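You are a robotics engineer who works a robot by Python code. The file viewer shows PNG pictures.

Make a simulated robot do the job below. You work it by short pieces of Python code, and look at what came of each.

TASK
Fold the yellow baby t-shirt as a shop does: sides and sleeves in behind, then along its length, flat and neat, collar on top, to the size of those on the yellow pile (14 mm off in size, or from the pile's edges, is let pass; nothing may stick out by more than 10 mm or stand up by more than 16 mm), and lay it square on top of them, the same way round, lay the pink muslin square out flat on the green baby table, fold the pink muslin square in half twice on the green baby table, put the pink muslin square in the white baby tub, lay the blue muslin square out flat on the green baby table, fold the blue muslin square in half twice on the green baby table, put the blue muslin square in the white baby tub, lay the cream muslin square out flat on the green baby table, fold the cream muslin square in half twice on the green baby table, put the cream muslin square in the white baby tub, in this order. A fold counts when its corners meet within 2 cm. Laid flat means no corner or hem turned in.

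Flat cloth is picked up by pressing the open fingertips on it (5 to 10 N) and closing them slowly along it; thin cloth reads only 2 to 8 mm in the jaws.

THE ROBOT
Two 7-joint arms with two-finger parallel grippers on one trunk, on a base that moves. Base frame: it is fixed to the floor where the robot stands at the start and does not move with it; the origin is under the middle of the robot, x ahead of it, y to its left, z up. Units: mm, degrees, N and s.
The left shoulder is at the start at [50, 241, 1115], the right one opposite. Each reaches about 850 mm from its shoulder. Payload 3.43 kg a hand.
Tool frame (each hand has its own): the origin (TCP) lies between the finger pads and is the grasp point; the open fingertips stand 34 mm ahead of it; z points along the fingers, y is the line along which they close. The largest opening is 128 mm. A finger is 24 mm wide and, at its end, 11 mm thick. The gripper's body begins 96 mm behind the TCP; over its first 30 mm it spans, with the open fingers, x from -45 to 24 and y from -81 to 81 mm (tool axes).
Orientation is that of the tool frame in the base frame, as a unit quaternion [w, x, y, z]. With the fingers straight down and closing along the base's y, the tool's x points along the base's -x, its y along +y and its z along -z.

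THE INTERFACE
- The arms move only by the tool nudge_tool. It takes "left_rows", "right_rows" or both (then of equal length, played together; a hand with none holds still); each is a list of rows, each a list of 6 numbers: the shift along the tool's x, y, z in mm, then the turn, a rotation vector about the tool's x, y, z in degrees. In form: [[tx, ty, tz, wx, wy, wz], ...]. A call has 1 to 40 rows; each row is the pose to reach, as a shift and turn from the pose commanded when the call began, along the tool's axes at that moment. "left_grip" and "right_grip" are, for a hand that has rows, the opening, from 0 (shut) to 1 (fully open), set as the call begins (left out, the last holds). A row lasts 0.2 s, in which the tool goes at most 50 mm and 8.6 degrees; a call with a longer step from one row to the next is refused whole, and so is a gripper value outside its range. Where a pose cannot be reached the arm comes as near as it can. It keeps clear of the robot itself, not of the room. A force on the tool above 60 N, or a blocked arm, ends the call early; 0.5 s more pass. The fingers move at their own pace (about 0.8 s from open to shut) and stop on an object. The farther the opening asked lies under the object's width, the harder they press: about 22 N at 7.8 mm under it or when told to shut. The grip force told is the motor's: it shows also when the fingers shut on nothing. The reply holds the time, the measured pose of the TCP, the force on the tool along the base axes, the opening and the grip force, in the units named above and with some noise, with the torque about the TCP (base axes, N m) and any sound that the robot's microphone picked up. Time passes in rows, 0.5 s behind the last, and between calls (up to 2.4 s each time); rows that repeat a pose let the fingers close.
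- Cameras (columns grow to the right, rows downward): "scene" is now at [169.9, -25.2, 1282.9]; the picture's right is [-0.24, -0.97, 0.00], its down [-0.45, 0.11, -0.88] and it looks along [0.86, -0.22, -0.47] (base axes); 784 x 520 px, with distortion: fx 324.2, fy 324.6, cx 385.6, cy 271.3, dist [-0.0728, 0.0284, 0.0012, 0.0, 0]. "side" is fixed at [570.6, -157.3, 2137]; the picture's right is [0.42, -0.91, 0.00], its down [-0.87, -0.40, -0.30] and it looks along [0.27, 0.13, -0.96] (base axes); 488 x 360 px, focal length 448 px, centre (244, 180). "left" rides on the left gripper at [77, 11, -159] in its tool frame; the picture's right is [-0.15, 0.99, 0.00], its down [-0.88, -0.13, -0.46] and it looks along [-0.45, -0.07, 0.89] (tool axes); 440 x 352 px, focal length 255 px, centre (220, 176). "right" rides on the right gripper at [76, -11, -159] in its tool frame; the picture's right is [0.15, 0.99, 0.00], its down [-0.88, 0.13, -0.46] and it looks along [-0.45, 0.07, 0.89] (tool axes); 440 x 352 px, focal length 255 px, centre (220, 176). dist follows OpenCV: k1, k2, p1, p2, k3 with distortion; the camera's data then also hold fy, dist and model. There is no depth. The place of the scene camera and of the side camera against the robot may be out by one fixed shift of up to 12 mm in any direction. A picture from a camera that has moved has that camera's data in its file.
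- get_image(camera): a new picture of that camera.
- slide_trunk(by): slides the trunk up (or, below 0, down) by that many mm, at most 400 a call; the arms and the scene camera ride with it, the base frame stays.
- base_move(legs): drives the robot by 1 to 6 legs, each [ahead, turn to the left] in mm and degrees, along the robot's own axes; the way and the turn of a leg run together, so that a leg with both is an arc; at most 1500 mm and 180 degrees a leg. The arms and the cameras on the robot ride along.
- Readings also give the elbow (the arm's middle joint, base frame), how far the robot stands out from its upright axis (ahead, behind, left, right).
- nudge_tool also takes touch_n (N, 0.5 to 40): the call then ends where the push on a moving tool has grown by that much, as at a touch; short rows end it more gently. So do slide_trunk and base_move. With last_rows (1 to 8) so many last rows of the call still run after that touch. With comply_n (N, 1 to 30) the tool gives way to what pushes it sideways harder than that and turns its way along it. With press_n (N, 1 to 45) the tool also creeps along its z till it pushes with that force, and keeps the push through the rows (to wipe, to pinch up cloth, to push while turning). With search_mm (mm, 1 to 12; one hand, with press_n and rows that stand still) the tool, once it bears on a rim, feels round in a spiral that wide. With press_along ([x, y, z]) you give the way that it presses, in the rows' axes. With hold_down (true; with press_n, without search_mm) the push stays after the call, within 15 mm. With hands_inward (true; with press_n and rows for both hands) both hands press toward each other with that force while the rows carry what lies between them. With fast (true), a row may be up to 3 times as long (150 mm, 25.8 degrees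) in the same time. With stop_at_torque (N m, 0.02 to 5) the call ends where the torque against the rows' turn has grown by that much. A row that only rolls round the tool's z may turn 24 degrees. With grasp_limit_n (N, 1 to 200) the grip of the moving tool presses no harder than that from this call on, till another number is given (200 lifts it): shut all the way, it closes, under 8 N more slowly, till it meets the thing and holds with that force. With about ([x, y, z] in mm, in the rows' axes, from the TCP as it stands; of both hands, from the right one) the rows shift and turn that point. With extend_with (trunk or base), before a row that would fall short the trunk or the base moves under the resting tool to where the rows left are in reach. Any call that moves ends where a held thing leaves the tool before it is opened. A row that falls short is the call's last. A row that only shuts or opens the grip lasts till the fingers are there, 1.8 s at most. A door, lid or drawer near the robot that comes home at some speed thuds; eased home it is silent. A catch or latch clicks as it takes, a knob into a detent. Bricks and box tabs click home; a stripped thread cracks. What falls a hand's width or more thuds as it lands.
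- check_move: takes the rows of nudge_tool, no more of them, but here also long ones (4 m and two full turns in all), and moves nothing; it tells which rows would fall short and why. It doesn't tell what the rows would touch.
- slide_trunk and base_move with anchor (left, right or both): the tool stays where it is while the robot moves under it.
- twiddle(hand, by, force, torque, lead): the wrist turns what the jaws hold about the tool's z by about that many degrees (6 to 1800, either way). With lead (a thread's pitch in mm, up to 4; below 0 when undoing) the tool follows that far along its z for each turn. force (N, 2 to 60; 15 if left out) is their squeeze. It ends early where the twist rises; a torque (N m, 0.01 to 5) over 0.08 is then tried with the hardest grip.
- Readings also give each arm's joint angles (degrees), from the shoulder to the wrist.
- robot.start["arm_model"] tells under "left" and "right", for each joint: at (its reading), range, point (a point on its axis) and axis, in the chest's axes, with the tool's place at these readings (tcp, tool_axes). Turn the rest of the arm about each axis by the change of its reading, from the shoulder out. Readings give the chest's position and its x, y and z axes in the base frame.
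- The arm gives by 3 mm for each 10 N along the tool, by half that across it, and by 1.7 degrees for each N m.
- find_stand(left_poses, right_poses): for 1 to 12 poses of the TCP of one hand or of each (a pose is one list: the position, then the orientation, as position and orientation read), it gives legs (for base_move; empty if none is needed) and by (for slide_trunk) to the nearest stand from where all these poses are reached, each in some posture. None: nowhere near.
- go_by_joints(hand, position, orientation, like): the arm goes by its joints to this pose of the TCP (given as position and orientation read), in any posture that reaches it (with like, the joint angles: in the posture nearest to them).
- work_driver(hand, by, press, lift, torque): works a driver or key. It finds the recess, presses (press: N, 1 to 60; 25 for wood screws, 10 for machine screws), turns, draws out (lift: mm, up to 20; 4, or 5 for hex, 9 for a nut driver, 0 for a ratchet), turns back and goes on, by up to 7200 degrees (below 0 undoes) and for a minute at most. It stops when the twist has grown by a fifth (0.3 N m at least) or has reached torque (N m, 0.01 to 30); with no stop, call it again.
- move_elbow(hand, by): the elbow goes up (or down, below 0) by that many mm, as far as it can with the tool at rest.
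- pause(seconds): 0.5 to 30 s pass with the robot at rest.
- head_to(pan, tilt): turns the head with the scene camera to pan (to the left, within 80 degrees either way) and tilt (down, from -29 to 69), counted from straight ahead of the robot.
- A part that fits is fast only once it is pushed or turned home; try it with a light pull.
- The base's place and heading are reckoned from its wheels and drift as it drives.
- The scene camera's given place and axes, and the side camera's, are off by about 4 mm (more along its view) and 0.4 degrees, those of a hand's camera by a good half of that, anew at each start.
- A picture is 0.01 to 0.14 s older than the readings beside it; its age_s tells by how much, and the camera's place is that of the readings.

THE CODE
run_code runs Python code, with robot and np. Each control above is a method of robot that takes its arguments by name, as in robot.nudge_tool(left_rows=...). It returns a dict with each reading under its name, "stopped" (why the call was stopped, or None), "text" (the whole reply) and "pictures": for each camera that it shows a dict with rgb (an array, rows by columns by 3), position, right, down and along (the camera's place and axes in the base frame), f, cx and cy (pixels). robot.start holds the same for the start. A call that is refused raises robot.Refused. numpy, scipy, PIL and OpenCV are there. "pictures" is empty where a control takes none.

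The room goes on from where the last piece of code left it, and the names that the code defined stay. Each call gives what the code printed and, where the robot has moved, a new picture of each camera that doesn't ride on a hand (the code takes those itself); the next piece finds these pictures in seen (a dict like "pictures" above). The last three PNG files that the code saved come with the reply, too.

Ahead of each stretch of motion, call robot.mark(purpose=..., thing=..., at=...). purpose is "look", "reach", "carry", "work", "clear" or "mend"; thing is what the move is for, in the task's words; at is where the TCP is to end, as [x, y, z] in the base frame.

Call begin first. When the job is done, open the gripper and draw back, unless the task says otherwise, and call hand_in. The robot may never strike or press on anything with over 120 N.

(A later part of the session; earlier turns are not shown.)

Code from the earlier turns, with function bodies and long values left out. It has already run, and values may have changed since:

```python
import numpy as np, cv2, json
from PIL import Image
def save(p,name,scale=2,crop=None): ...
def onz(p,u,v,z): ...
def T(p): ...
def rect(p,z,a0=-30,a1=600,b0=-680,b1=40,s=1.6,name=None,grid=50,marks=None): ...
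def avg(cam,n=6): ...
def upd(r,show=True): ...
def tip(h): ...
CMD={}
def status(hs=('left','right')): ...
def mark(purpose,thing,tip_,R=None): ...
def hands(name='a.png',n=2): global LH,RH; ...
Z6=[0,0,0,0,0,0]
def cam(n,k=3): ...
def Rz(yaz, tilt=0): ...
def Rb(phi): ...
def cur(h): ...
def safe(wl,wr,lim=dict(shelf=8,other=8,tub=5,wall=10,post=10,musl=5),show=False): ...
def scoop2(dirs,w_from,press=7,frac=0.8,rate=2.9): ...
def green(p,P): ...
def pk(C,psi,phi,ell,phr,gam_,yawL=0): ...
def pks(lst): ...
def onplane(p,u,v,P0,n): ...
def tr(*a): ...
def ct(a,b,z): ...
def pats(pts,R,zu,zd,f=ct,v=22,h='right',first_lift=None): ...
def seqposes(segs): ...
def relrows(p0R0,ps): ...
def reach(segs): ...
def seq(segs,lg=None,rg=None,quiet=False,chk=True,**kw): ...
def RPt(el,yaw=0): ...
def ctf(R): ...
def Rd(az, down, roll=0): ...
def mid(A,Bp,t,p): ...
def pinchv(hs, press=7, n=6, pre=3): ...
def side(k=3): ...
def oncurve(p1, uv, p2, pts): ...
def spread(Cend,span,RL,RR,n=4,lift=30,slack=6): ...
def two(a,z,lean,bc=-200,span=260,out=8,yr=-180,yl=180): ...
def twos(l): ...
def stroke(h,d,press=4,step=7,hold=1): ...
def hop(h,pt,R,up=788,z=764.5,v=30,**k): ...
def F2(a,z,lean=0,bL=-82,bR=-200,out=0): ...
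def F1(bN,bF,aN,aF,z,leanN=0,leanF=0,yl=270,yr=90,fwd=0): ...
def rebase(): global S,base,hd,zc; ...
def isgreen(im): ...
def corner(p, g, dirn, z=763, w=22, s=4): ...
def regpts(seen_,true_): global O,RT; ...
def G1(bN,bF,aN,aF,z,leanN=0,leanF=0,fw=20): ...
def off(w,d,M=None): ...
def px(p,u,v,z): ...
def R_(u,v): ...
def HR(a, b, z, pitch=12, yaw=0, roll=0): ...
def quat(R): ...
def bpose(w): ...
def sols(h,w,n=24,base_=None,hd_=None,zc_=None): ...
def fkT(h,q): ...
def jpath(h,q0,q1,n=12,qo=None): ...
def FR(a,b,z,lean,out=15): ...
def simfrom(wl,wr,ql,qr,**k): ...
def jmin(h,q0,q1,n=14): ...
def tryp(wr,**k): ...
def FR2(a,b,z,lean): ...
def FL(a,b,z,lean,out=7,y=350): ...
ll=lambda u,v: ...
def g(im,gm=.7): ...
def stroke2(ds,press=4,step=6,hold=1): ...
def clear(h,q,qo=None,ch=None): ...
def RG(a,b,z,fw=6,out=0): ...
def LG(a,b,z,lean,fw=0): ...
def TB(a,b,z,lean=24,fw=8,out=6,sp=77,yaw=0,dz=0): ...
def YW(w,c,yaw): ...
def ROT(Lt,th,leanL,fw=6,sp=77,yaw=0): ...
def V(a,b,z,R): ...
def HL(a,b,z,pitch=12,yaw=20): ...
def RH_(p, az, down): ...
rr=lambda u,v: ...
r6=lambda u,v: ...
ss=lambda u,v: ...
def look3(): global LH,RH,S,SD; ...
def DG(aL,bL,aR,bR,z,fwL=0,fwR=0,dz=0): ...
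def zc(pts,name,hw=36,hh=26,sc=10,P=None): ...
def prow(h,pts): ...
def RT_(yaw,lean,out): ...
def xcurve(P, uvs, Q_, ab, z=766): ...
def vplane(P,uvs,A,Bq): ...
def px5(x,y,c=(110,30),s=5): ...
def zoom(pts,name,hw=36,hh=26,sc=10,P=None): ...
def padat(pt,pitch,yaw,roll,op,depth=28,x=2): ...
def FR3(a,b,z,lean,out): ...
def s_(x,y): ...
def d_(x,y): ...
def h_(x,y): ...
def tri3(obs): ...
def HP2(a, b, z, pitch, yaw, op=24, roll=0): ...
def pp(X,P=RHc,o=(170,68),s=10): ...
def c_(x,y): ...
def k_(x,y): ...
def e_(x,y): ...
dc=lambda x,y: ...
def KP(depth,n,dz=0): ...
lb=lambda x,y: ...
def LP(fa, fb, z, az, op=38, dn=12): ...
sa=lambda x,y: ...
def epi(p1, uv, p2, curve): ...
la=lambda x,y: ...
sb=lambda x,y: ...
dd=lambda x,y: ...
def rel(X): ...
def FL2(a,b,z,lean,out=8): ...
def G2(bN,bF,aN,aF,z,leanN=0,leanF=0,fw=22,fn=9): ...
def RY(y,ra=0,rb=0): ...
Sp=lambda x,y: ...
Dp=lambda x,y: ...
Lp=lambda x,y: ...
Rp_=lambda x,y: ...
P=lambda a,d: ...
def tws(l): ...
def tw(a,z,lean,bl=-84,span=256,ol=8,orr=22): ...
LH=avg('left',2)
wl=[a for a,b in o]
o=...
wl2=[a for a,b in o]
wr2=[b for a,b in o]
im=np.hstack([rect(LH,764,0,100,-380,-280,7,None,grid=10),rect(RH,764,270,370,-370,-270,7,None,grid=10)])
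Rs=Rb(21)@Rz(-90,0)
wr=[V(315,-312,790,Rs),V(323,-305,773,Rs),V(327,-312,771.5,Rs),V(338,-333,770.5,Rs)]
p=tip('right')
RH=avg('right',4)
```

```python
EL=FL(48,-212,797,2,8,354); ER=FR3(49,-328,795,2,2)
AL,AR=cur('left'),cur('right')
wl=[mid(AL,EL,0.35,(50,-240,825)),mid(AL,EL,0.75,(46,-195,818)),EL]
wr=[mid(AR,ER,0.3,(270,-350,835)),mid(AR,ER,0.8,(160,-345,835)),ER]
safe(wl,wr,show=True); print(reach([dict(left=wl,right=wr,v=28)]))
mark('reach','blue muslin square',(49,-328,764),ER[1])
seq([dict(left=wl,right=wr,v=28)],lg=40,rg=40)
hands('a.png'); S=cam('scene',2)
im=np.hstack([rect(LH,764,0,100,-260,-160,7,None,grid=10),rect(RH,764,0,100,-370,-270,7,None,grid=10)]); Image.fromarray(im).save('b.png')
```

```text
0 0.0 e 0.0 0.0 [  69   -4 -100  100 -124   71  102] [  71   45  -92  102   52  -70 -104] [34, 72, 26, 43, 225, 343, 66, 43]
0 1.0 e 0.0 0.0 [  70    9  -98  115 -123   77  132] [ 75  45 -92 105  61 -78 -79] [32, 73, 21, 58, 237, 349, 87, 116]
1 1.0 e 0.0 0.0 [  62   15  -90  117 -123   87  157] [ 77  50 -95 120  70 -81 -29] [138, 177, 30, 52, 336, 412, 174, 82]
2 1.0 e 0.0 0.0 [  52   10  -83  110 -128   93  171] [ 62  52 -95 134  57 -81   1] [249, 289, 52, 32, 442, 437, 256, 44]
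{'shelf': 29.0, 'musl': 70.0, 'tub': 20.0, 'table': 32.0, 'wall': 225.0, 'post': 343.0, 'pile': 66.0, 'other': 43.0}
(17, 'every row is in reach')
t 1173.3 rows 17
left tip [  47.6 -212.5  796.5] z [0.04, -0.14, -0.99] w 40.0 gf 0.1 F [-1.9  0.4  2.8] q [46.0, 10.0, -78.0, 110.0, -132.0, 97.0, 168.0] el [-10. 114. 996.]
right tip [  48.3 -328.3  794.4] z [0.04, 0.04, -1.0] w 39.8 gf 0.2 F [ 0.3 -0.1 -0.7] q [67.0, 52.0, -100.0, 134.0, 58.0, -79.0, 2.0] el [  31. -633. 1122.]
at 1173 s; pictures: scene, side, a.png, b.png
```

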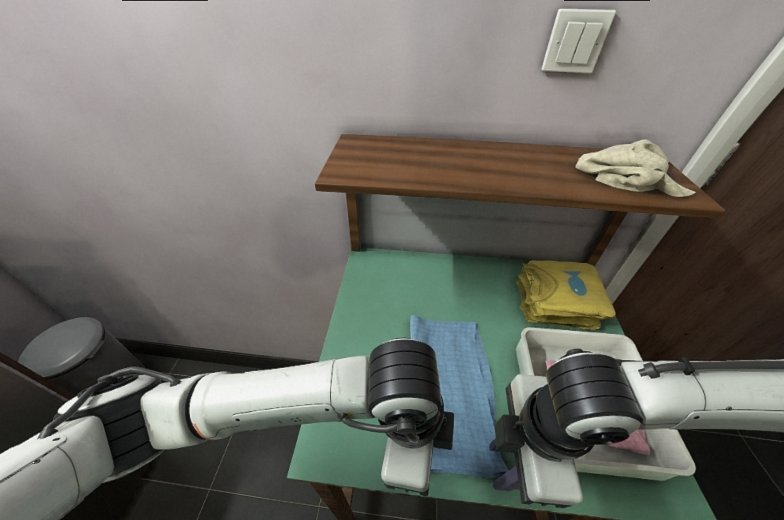

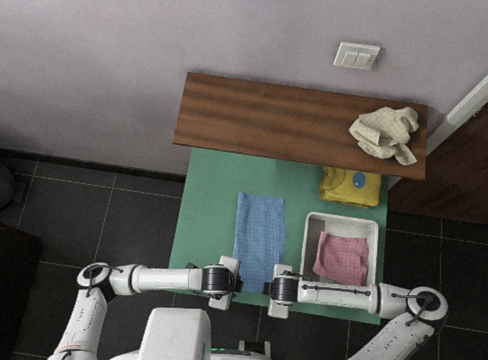

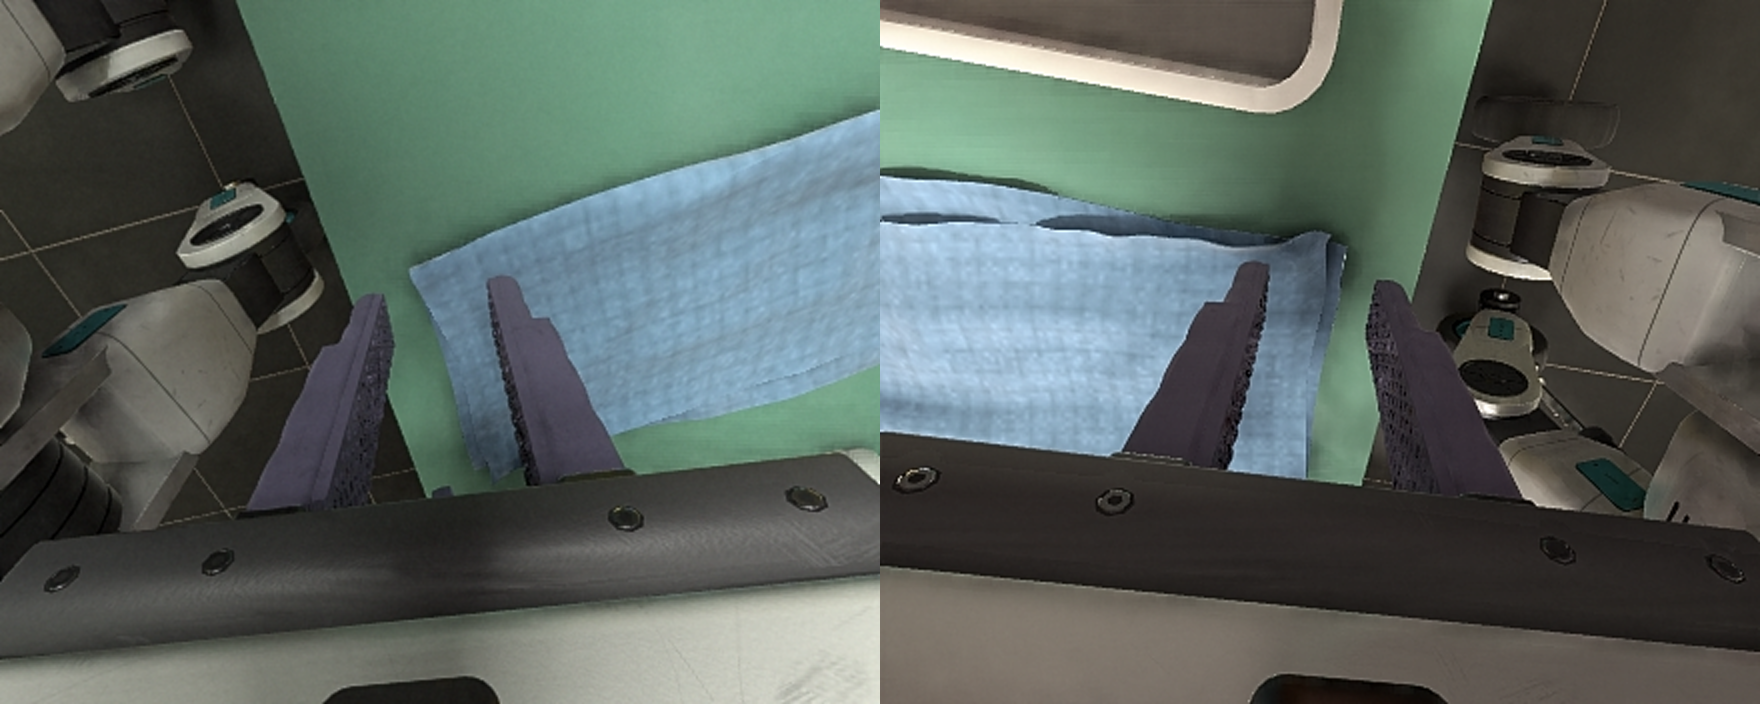

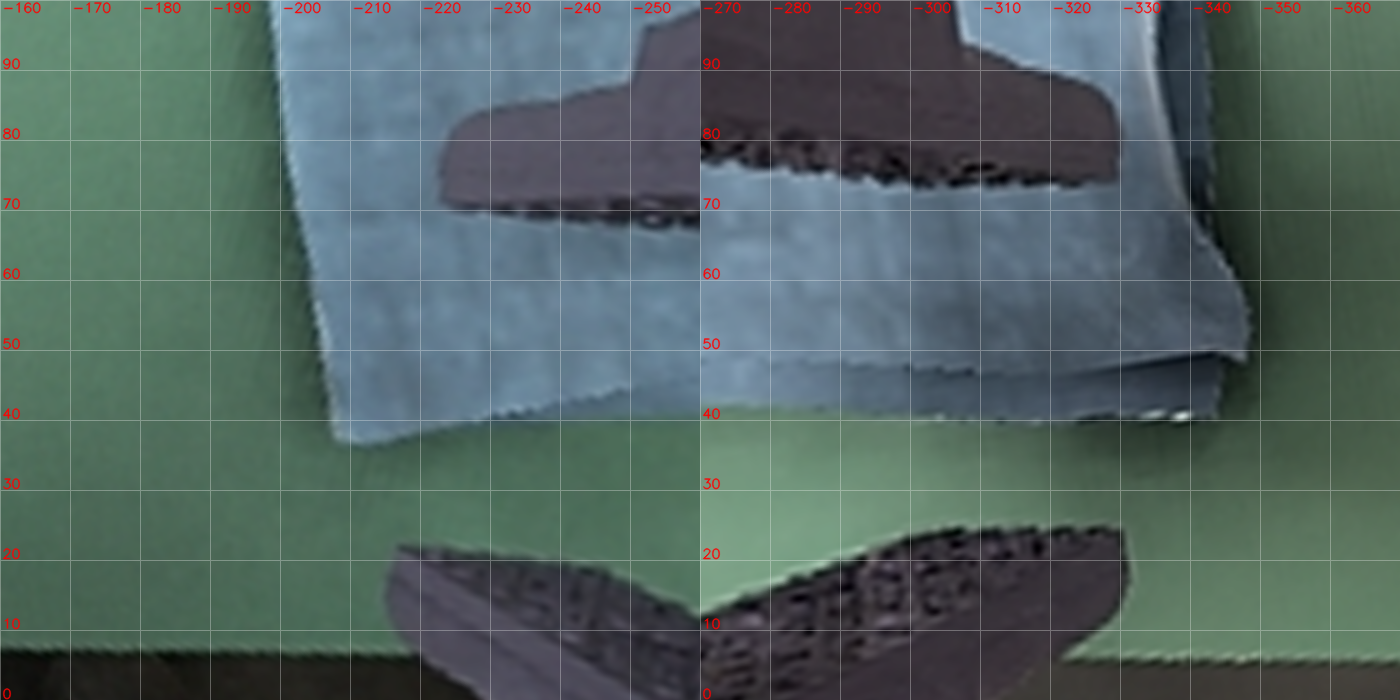

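```python
EL=FL(49.5,-216,765,2,8,353); ER=FR3(51,-329,764.5,2,1)
safe([EL],[ER]); print(reach([dict(left=[EL],right=[ER],v=12)]))
seq([dict(left=[EL],right=[ER],v=12)],quiet=True)
pr=upd(robot.nudge_tool(left_rows=[Z6]*3,right_rows=[Z6]*3,press_n=7)); CMD['left']=CMD['right']=None; status()
hands('b.png')
scoop2({'left':(0.993,-0.12,0),'right':(1,0,0)},40)
hands('a.png')
```

```text
{'shelf': 250.0, 'musl': 290.0, 'tub': 51.0, 'table': 0.0, 'wall': 441.0, 'post': 437.0, 'pile': 245.0, 'other': 38.0}
(5, 'every row is in reach')
left tip [  49.9 -216.6  763.1] z [0.04, -0.14, -0.99] w 39.8 gf 0.0 F [-1.4 -0.4  7.7] q [44.0, 10.0, -80.0, 105.0, -135.0, 92.0, 164.0] el [-18. 113. 988.]
right tip [  50.9 -329.   761.2] z [0.04, 0.02, -1.0] w 39.8 gf 0.2 F [-1.  -1.4  6.6] q [63.0, 50.0, -102.0, 130.0, 54.0, -77.0, 2.0] el [  32. -625. 1106.]
took 3.4
left tip [  63.8 -219.7  763.3] z [0.03, -0.15, -0.99] w 2.0 gf 22.0 F [-2.8 -0.6  6.5] q [45.0, 9.0, -79.0, 102.0, -133.0, 92.0, 162.0] el [-13. 110. 991.]
right tip [  62.7 -328.3  761.6] z [0.03, 0.02, -1.0] w 7.6 gf 21.8 F [-6.2  1.1  6.8] q [64.0, 50.0, -101.0, 127.0, 56.0, -76.0, -0.0] el [  34. -623. 1108.]
at 1179 s; pictures: scene, side, b.png, a.png
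```

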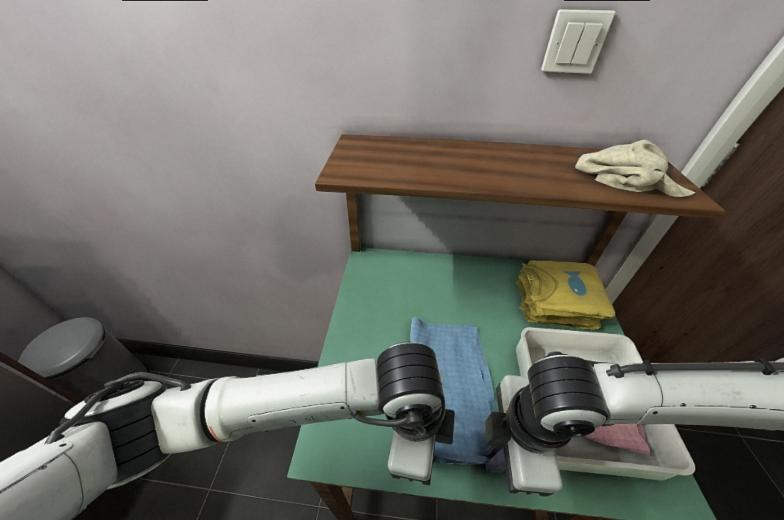

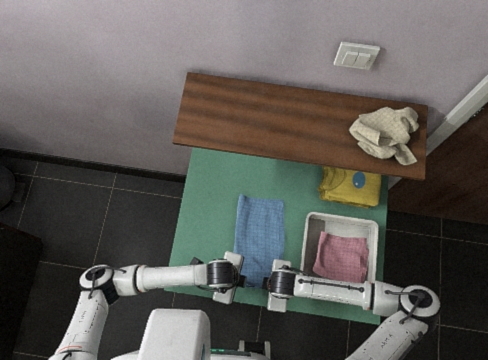

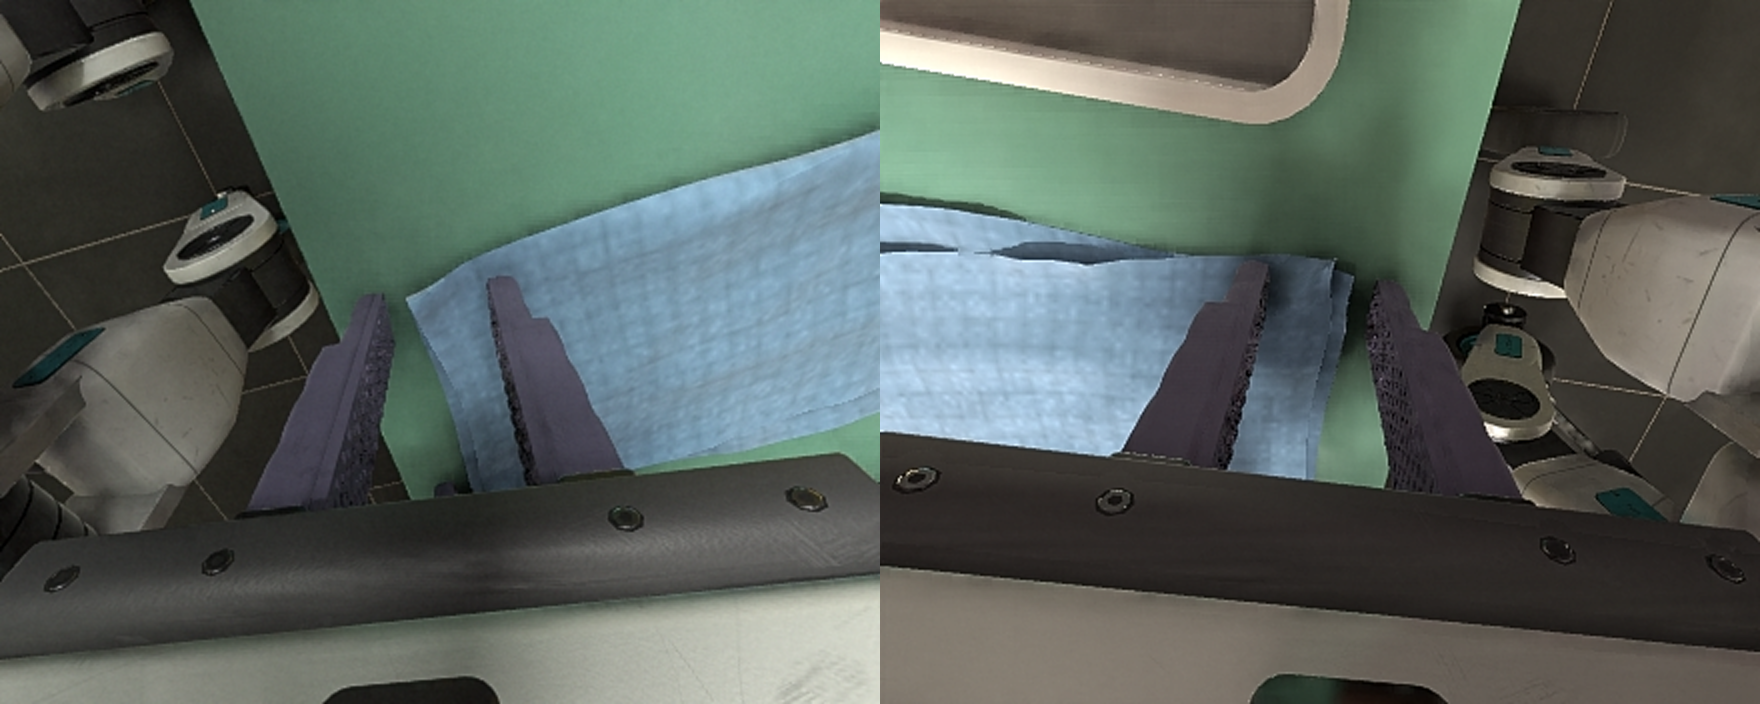

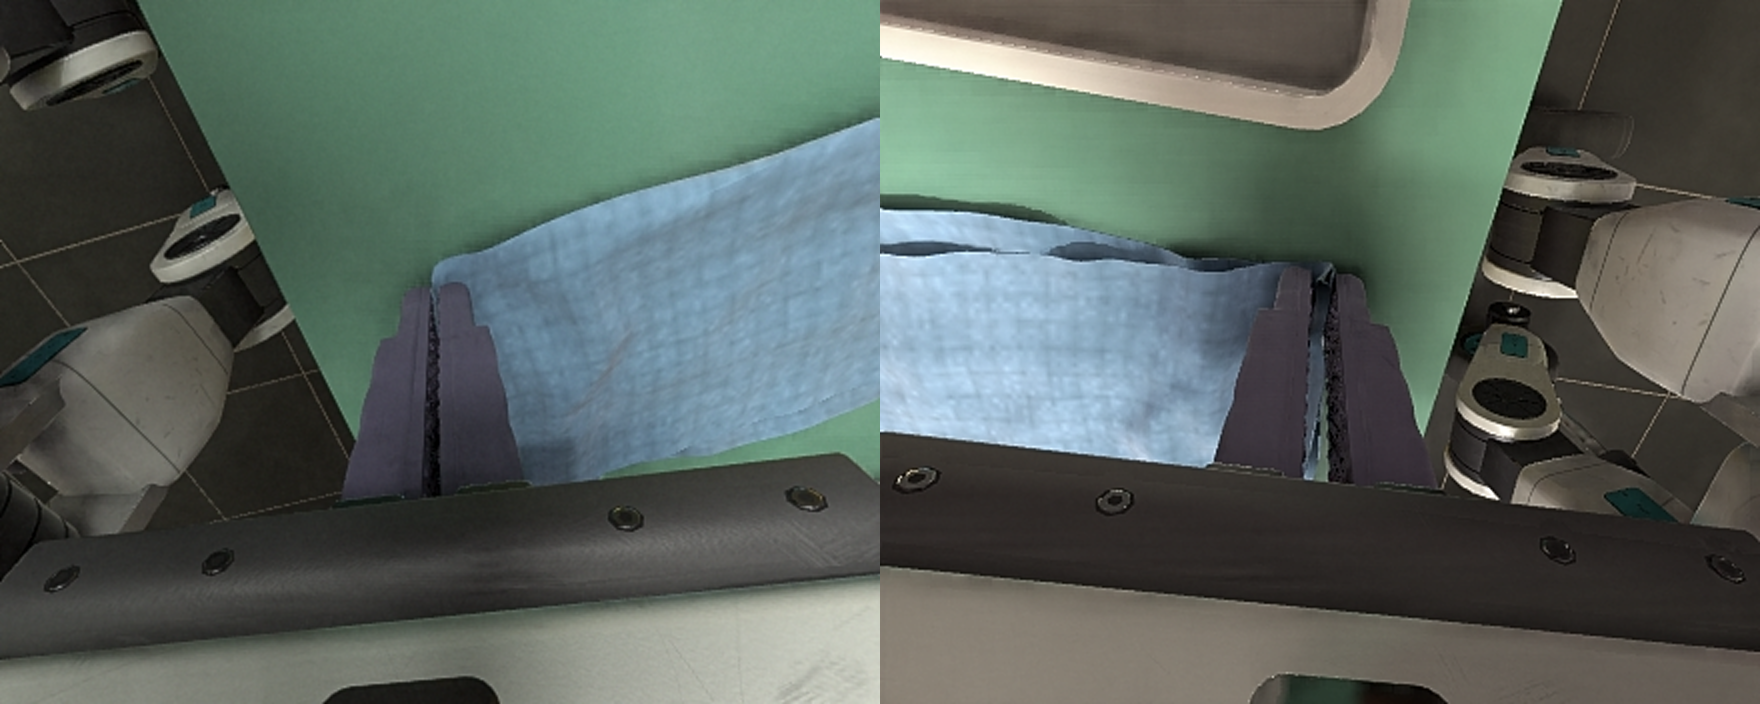

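```python
wl=[FL(66,-219,778,3,8,353),FL(84,-218,803,4,8,353)]; wr=[FR3(65,-328,777,3,2),FR3(83,-326.5,803,4,3)]
safe(wl,wr)
mark('work','blue muslin square',(290,-309,773),wr[-1][1])
seq([dict(left=wl,right=wr,v=14)])
hands('a.png'); S=cam('scene',3); SD=side(3)
rect(SD,764,20,380,-400,-130,2.8,'b.png')
```

```text
{'shelf': 218.0, 'musl': 260.0, 'tub': 52.0, 'table': 0.0, 'wall': 411.0, 'post': 410.0, 'pile': 233.0, 'other': 35.0}
t 1180.7 rows 6
left tip [  85.2 -217.4  803.6] z [0.07, -0.13, -0.99] w 2.0 gf 21.9 F [-0.8  0.4  1.7] q [49.0, 8.0, -76.0, 104.0, -131.0, 96.0, 163.0] el [   2.  105. 1007.]
right tip [  86.7 -327.3  802.7] z [0.08, 0.06, -1.0] w 7.6 gf 22.0 F [-1.1 -0.7 -0.9] q [68.0, 53.0, -97.0, 130.0, 60.0, -77.0, -3.0] el [  31. -636. 1129.]
at 1181 s; pictures: scene, side, a.png, b.png
```

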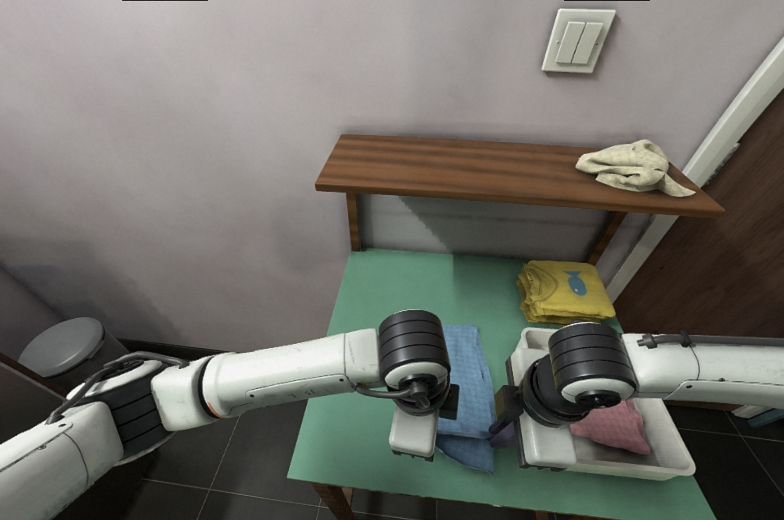

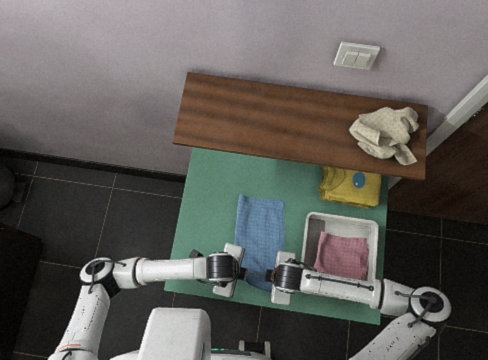

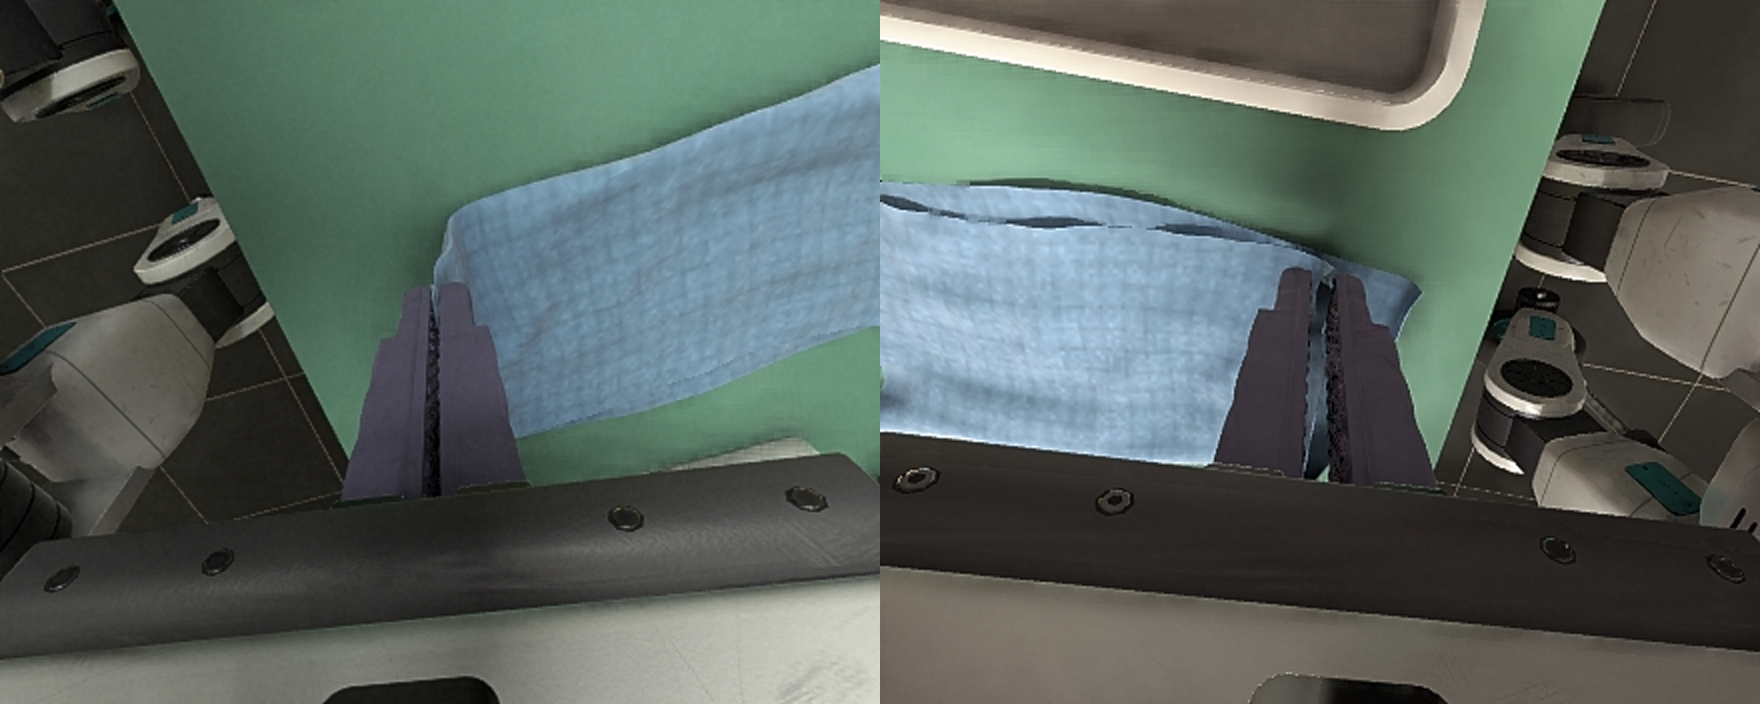

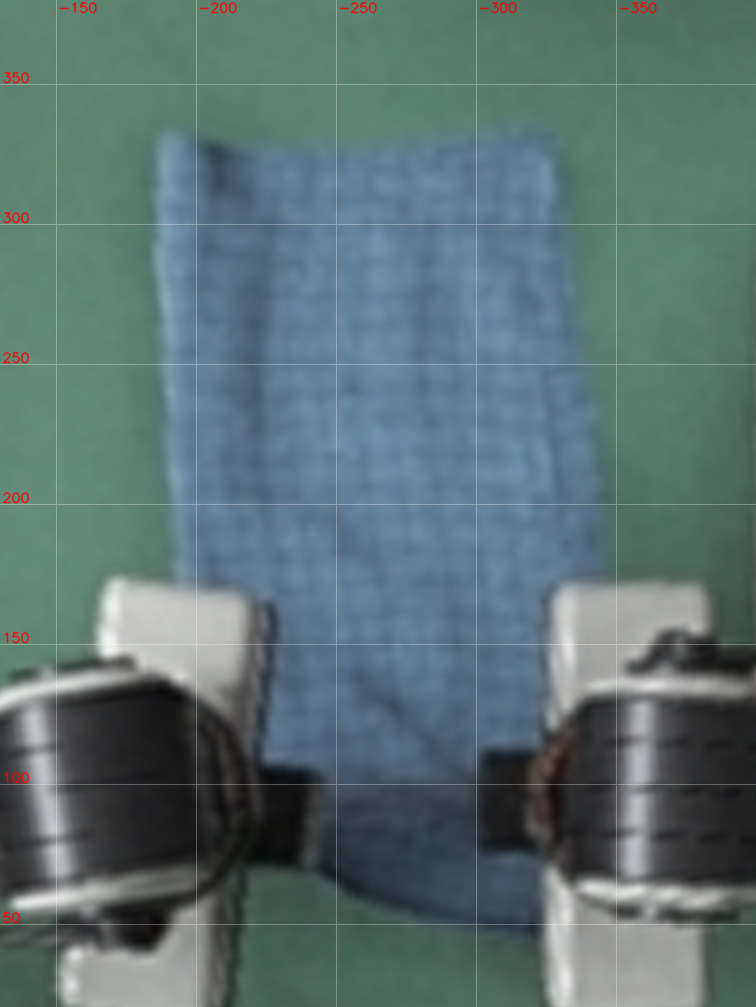

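```python
RH=avg('right',4); S=cam('scene',5)
save(g(RH['rgb'],0.7),'a.png',8,(180,105,300,225))
save(g(S['rgb'],0.6),'b.png',9,(420,400,530,485))
print(T(onz(RH,270,146.5,764)).round(1),T(onz(RH,270,146.5,772)).round(1),T(onz(RH,263,138,764)).round(1), T(onz(RH,258,170,770)).round(1))
```

```text
[  41.6 -323.4  764. ] [  43.  -326.6  772. ] [  50.  -330.6  764. ] [  48.1 -299.4  770. ]
at 1181 s; pictures: a.png, b.png
```

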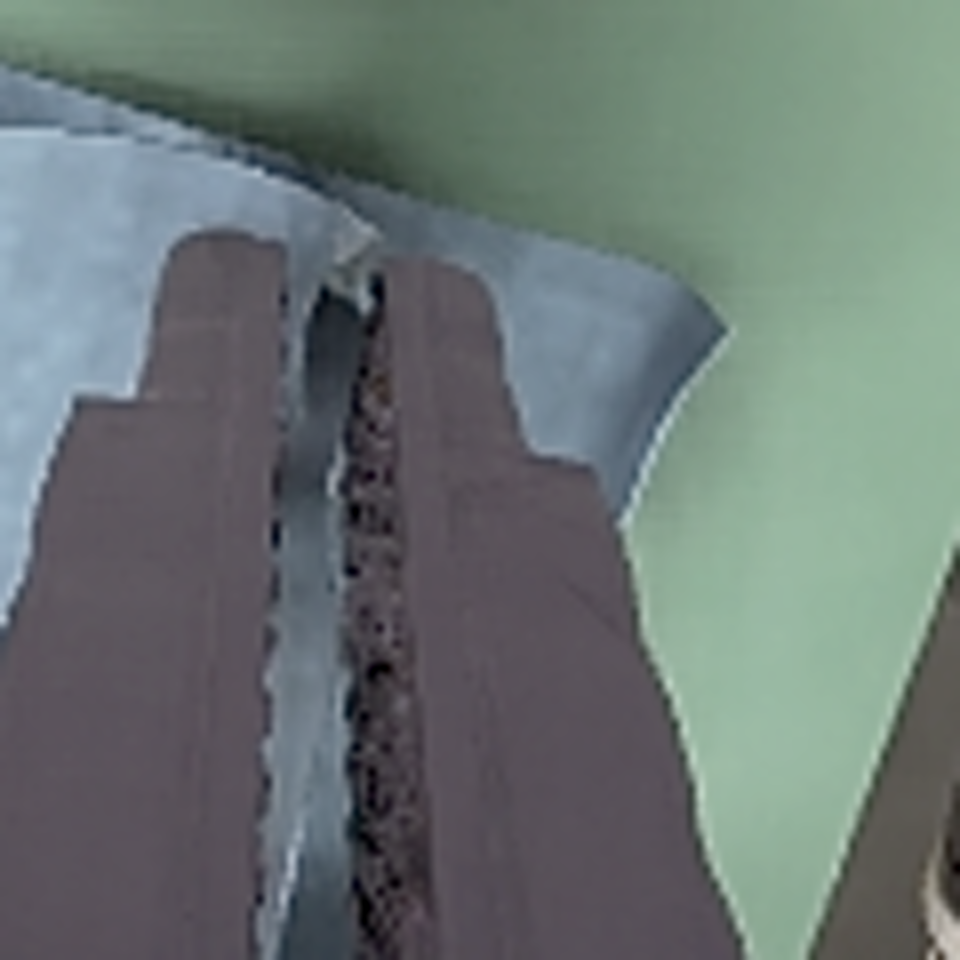

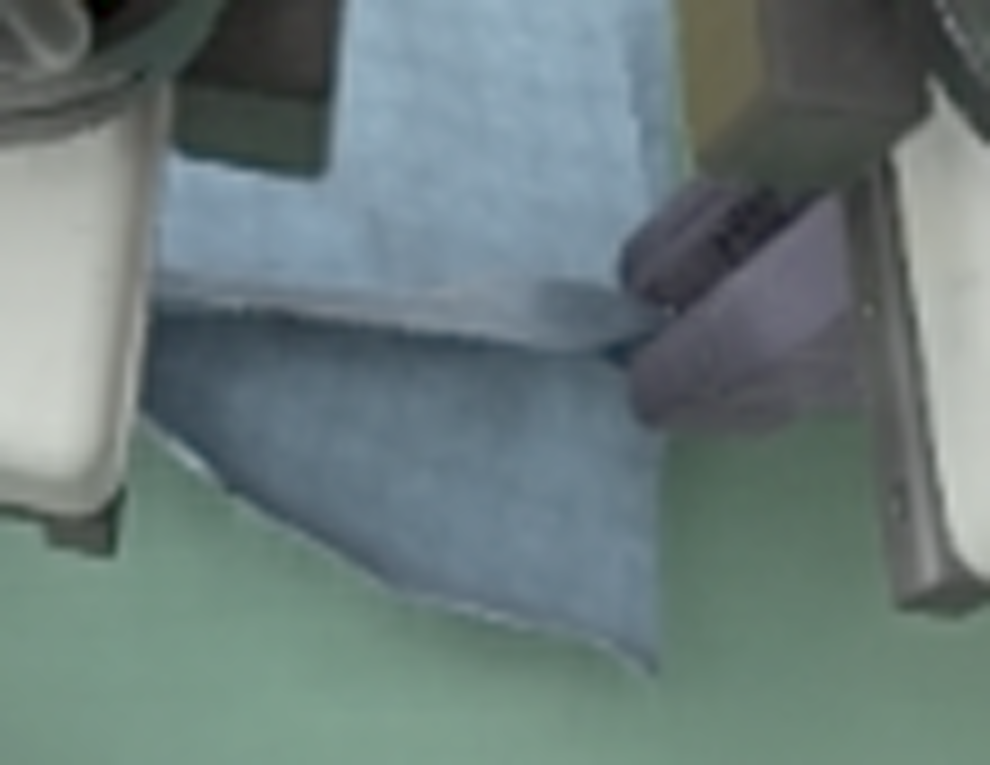

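```python
status()
```

```text
left tip [  85.2 -217.4  803.6] z [0.07, -0.13, -0.99] w 2.0 gf 21.9 F [-0.8  0.4  1.7] q [49.0, 8.0, -76.0, 104.0, -131.0, 96.0, 163.0] el [   2.  105. 1007.]
right tip [  86.7 -327.3  802.7] z [0.08, 0.06, -1.0] w 7.6 gf 22.0 F [-1.1 -0.7 -0.9] q [68.0, 53.0, -97.0, 130.0, 60.0, -77.0, -3.0] el [  31. -636. 1129.]
at 1181 s; pictures: none, as the robot has not moved
```

```python
hands('a.png'); S=cam('scene',3); SD=side(3)
im1=rect(S,765,-20,360,-400,-120,2.4); im2=rect(SD,765,-20,360,-400,-120,2.4)
Image.fromarray(np.hstack([im1,im2])).save('b.png')
Image.fromarray(cv2.resize(S['rgb'],None,fx=2,fy=2,interpolation=cv2.INTER_CUBIC)).save('c.png')
```

```text
at 1181 s; pictures: a.png, b.png, c.png
```

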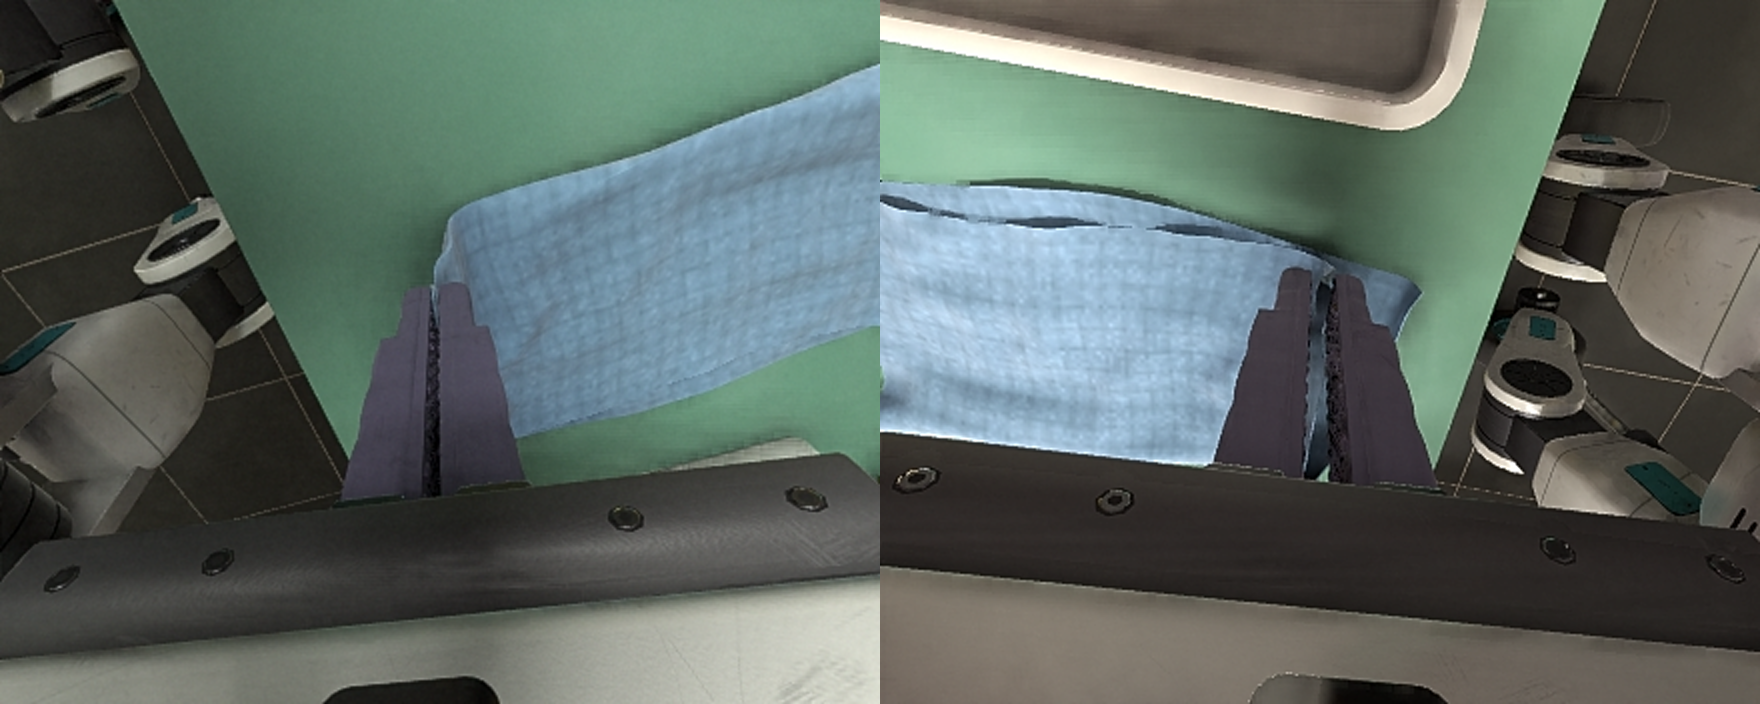

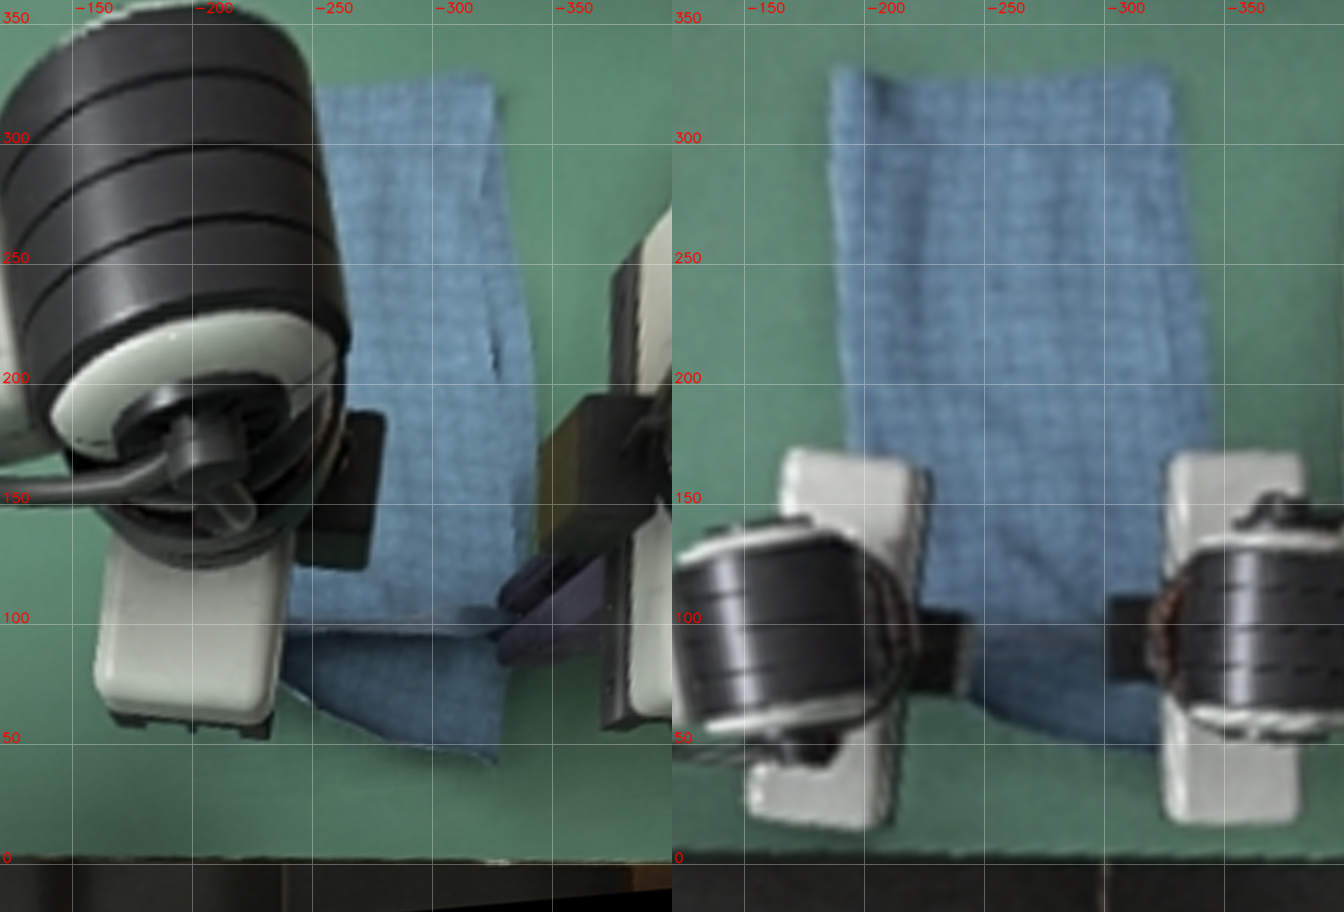

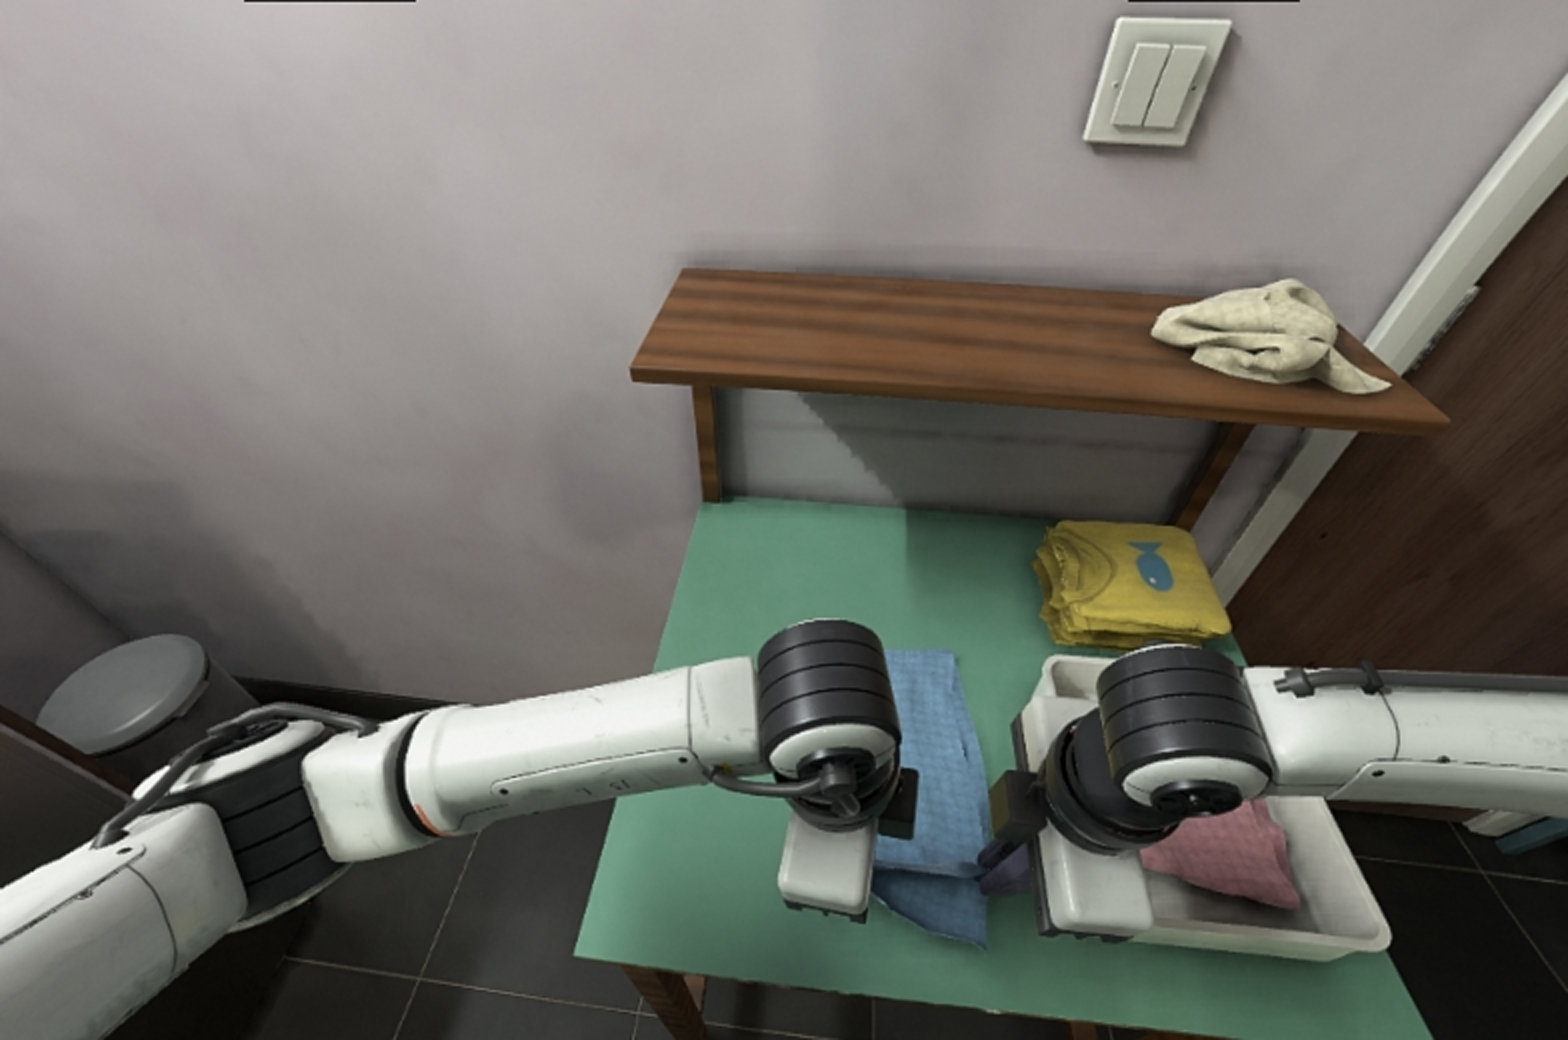

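```python
l=FL(68,-221,774,2,8,353); r=FR3(65,-325,776,1,2)
mark('mend','blue muslin square',r[0],r[1])
seq([dict(left=l,right=r,v=9,hold=1)])
hands('a.png'); S=cam('scene',3); SD=side(3)
im1=rect(S,765,0,160,-390,-200,4,grid=20); im2=rect(RH,765,0,160,-390,-200,4,grid=20)
Image.fromarray(np.hstack([im1,im2])).save('b.png')
```

```text
Traceback (most recent call last):
  File "code170", line 24, in reach
    hs,start,poses,end=seqposes(segs); N=len(poses[hs[0]]); idx=np.unique(np.linspace(0,N-1,min(N,40)).round().astype(int))
                       ~~~~~~~~^^^^^^
  File "code170", line 10, in seqposes
    rows,ends=plan(**s); n=len(next(iter(rows.values())))
              ~~~~^^^^^
  File "code9", line 23, in plan
    P,R=sample(h,x,s)
        ~~~~~~^^^^^^^
  File "code9", line 14, in sample
    P=np.array([p0+34*R0[:,2]]+[np.array(w[0],float) for w in wps]); Rs=[R0]+[w[1] for w in wps]
ValueError: setting an array element with a sequence. The requested array has an inhomogeneous shape after 1 dimensions. The detected shape was (3,) + inhomogeneous part.
at 1181 s; pictures: none, as the robot has not moved
```

```python
seq([dict(left=[l],right=[r],v=9,hold=1)])
hands('a.png'); S=cam('scene',3); SD=side(3)
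im1=rect(S,765,0,160,-390,-200,4,grid=20); im2=rect(RH,765,0,160,-390,-200,4,grid=20)
Image.fromarray(np.hstack([im1,im2])).save('b.png')
```

```text
t 1182.3 rows 7
left tip [  68.2 -220.4  773.6] z [0.04, -0.14, -0.99] w 2.0 gf 22.3 F [ 0.4 -0.1  2.7] q [46.0, 8.0, -79.0, 103.0, -133.0, 93.0, 162.0] el [ -9. 106. 994.]
right tip [  65.  -325.4  776. ] z [0.01, 0.03, -1.0] w 7.6 gf 22.5 F [ 0.2 -0.8 -1.3] q [65.0, 50.0, -99.0, 128.0, 59.0, -77.0, -1.0] el [  34. -626. 1113.]
at 1182 s; pictures: scene, side, a.png, b.png
```

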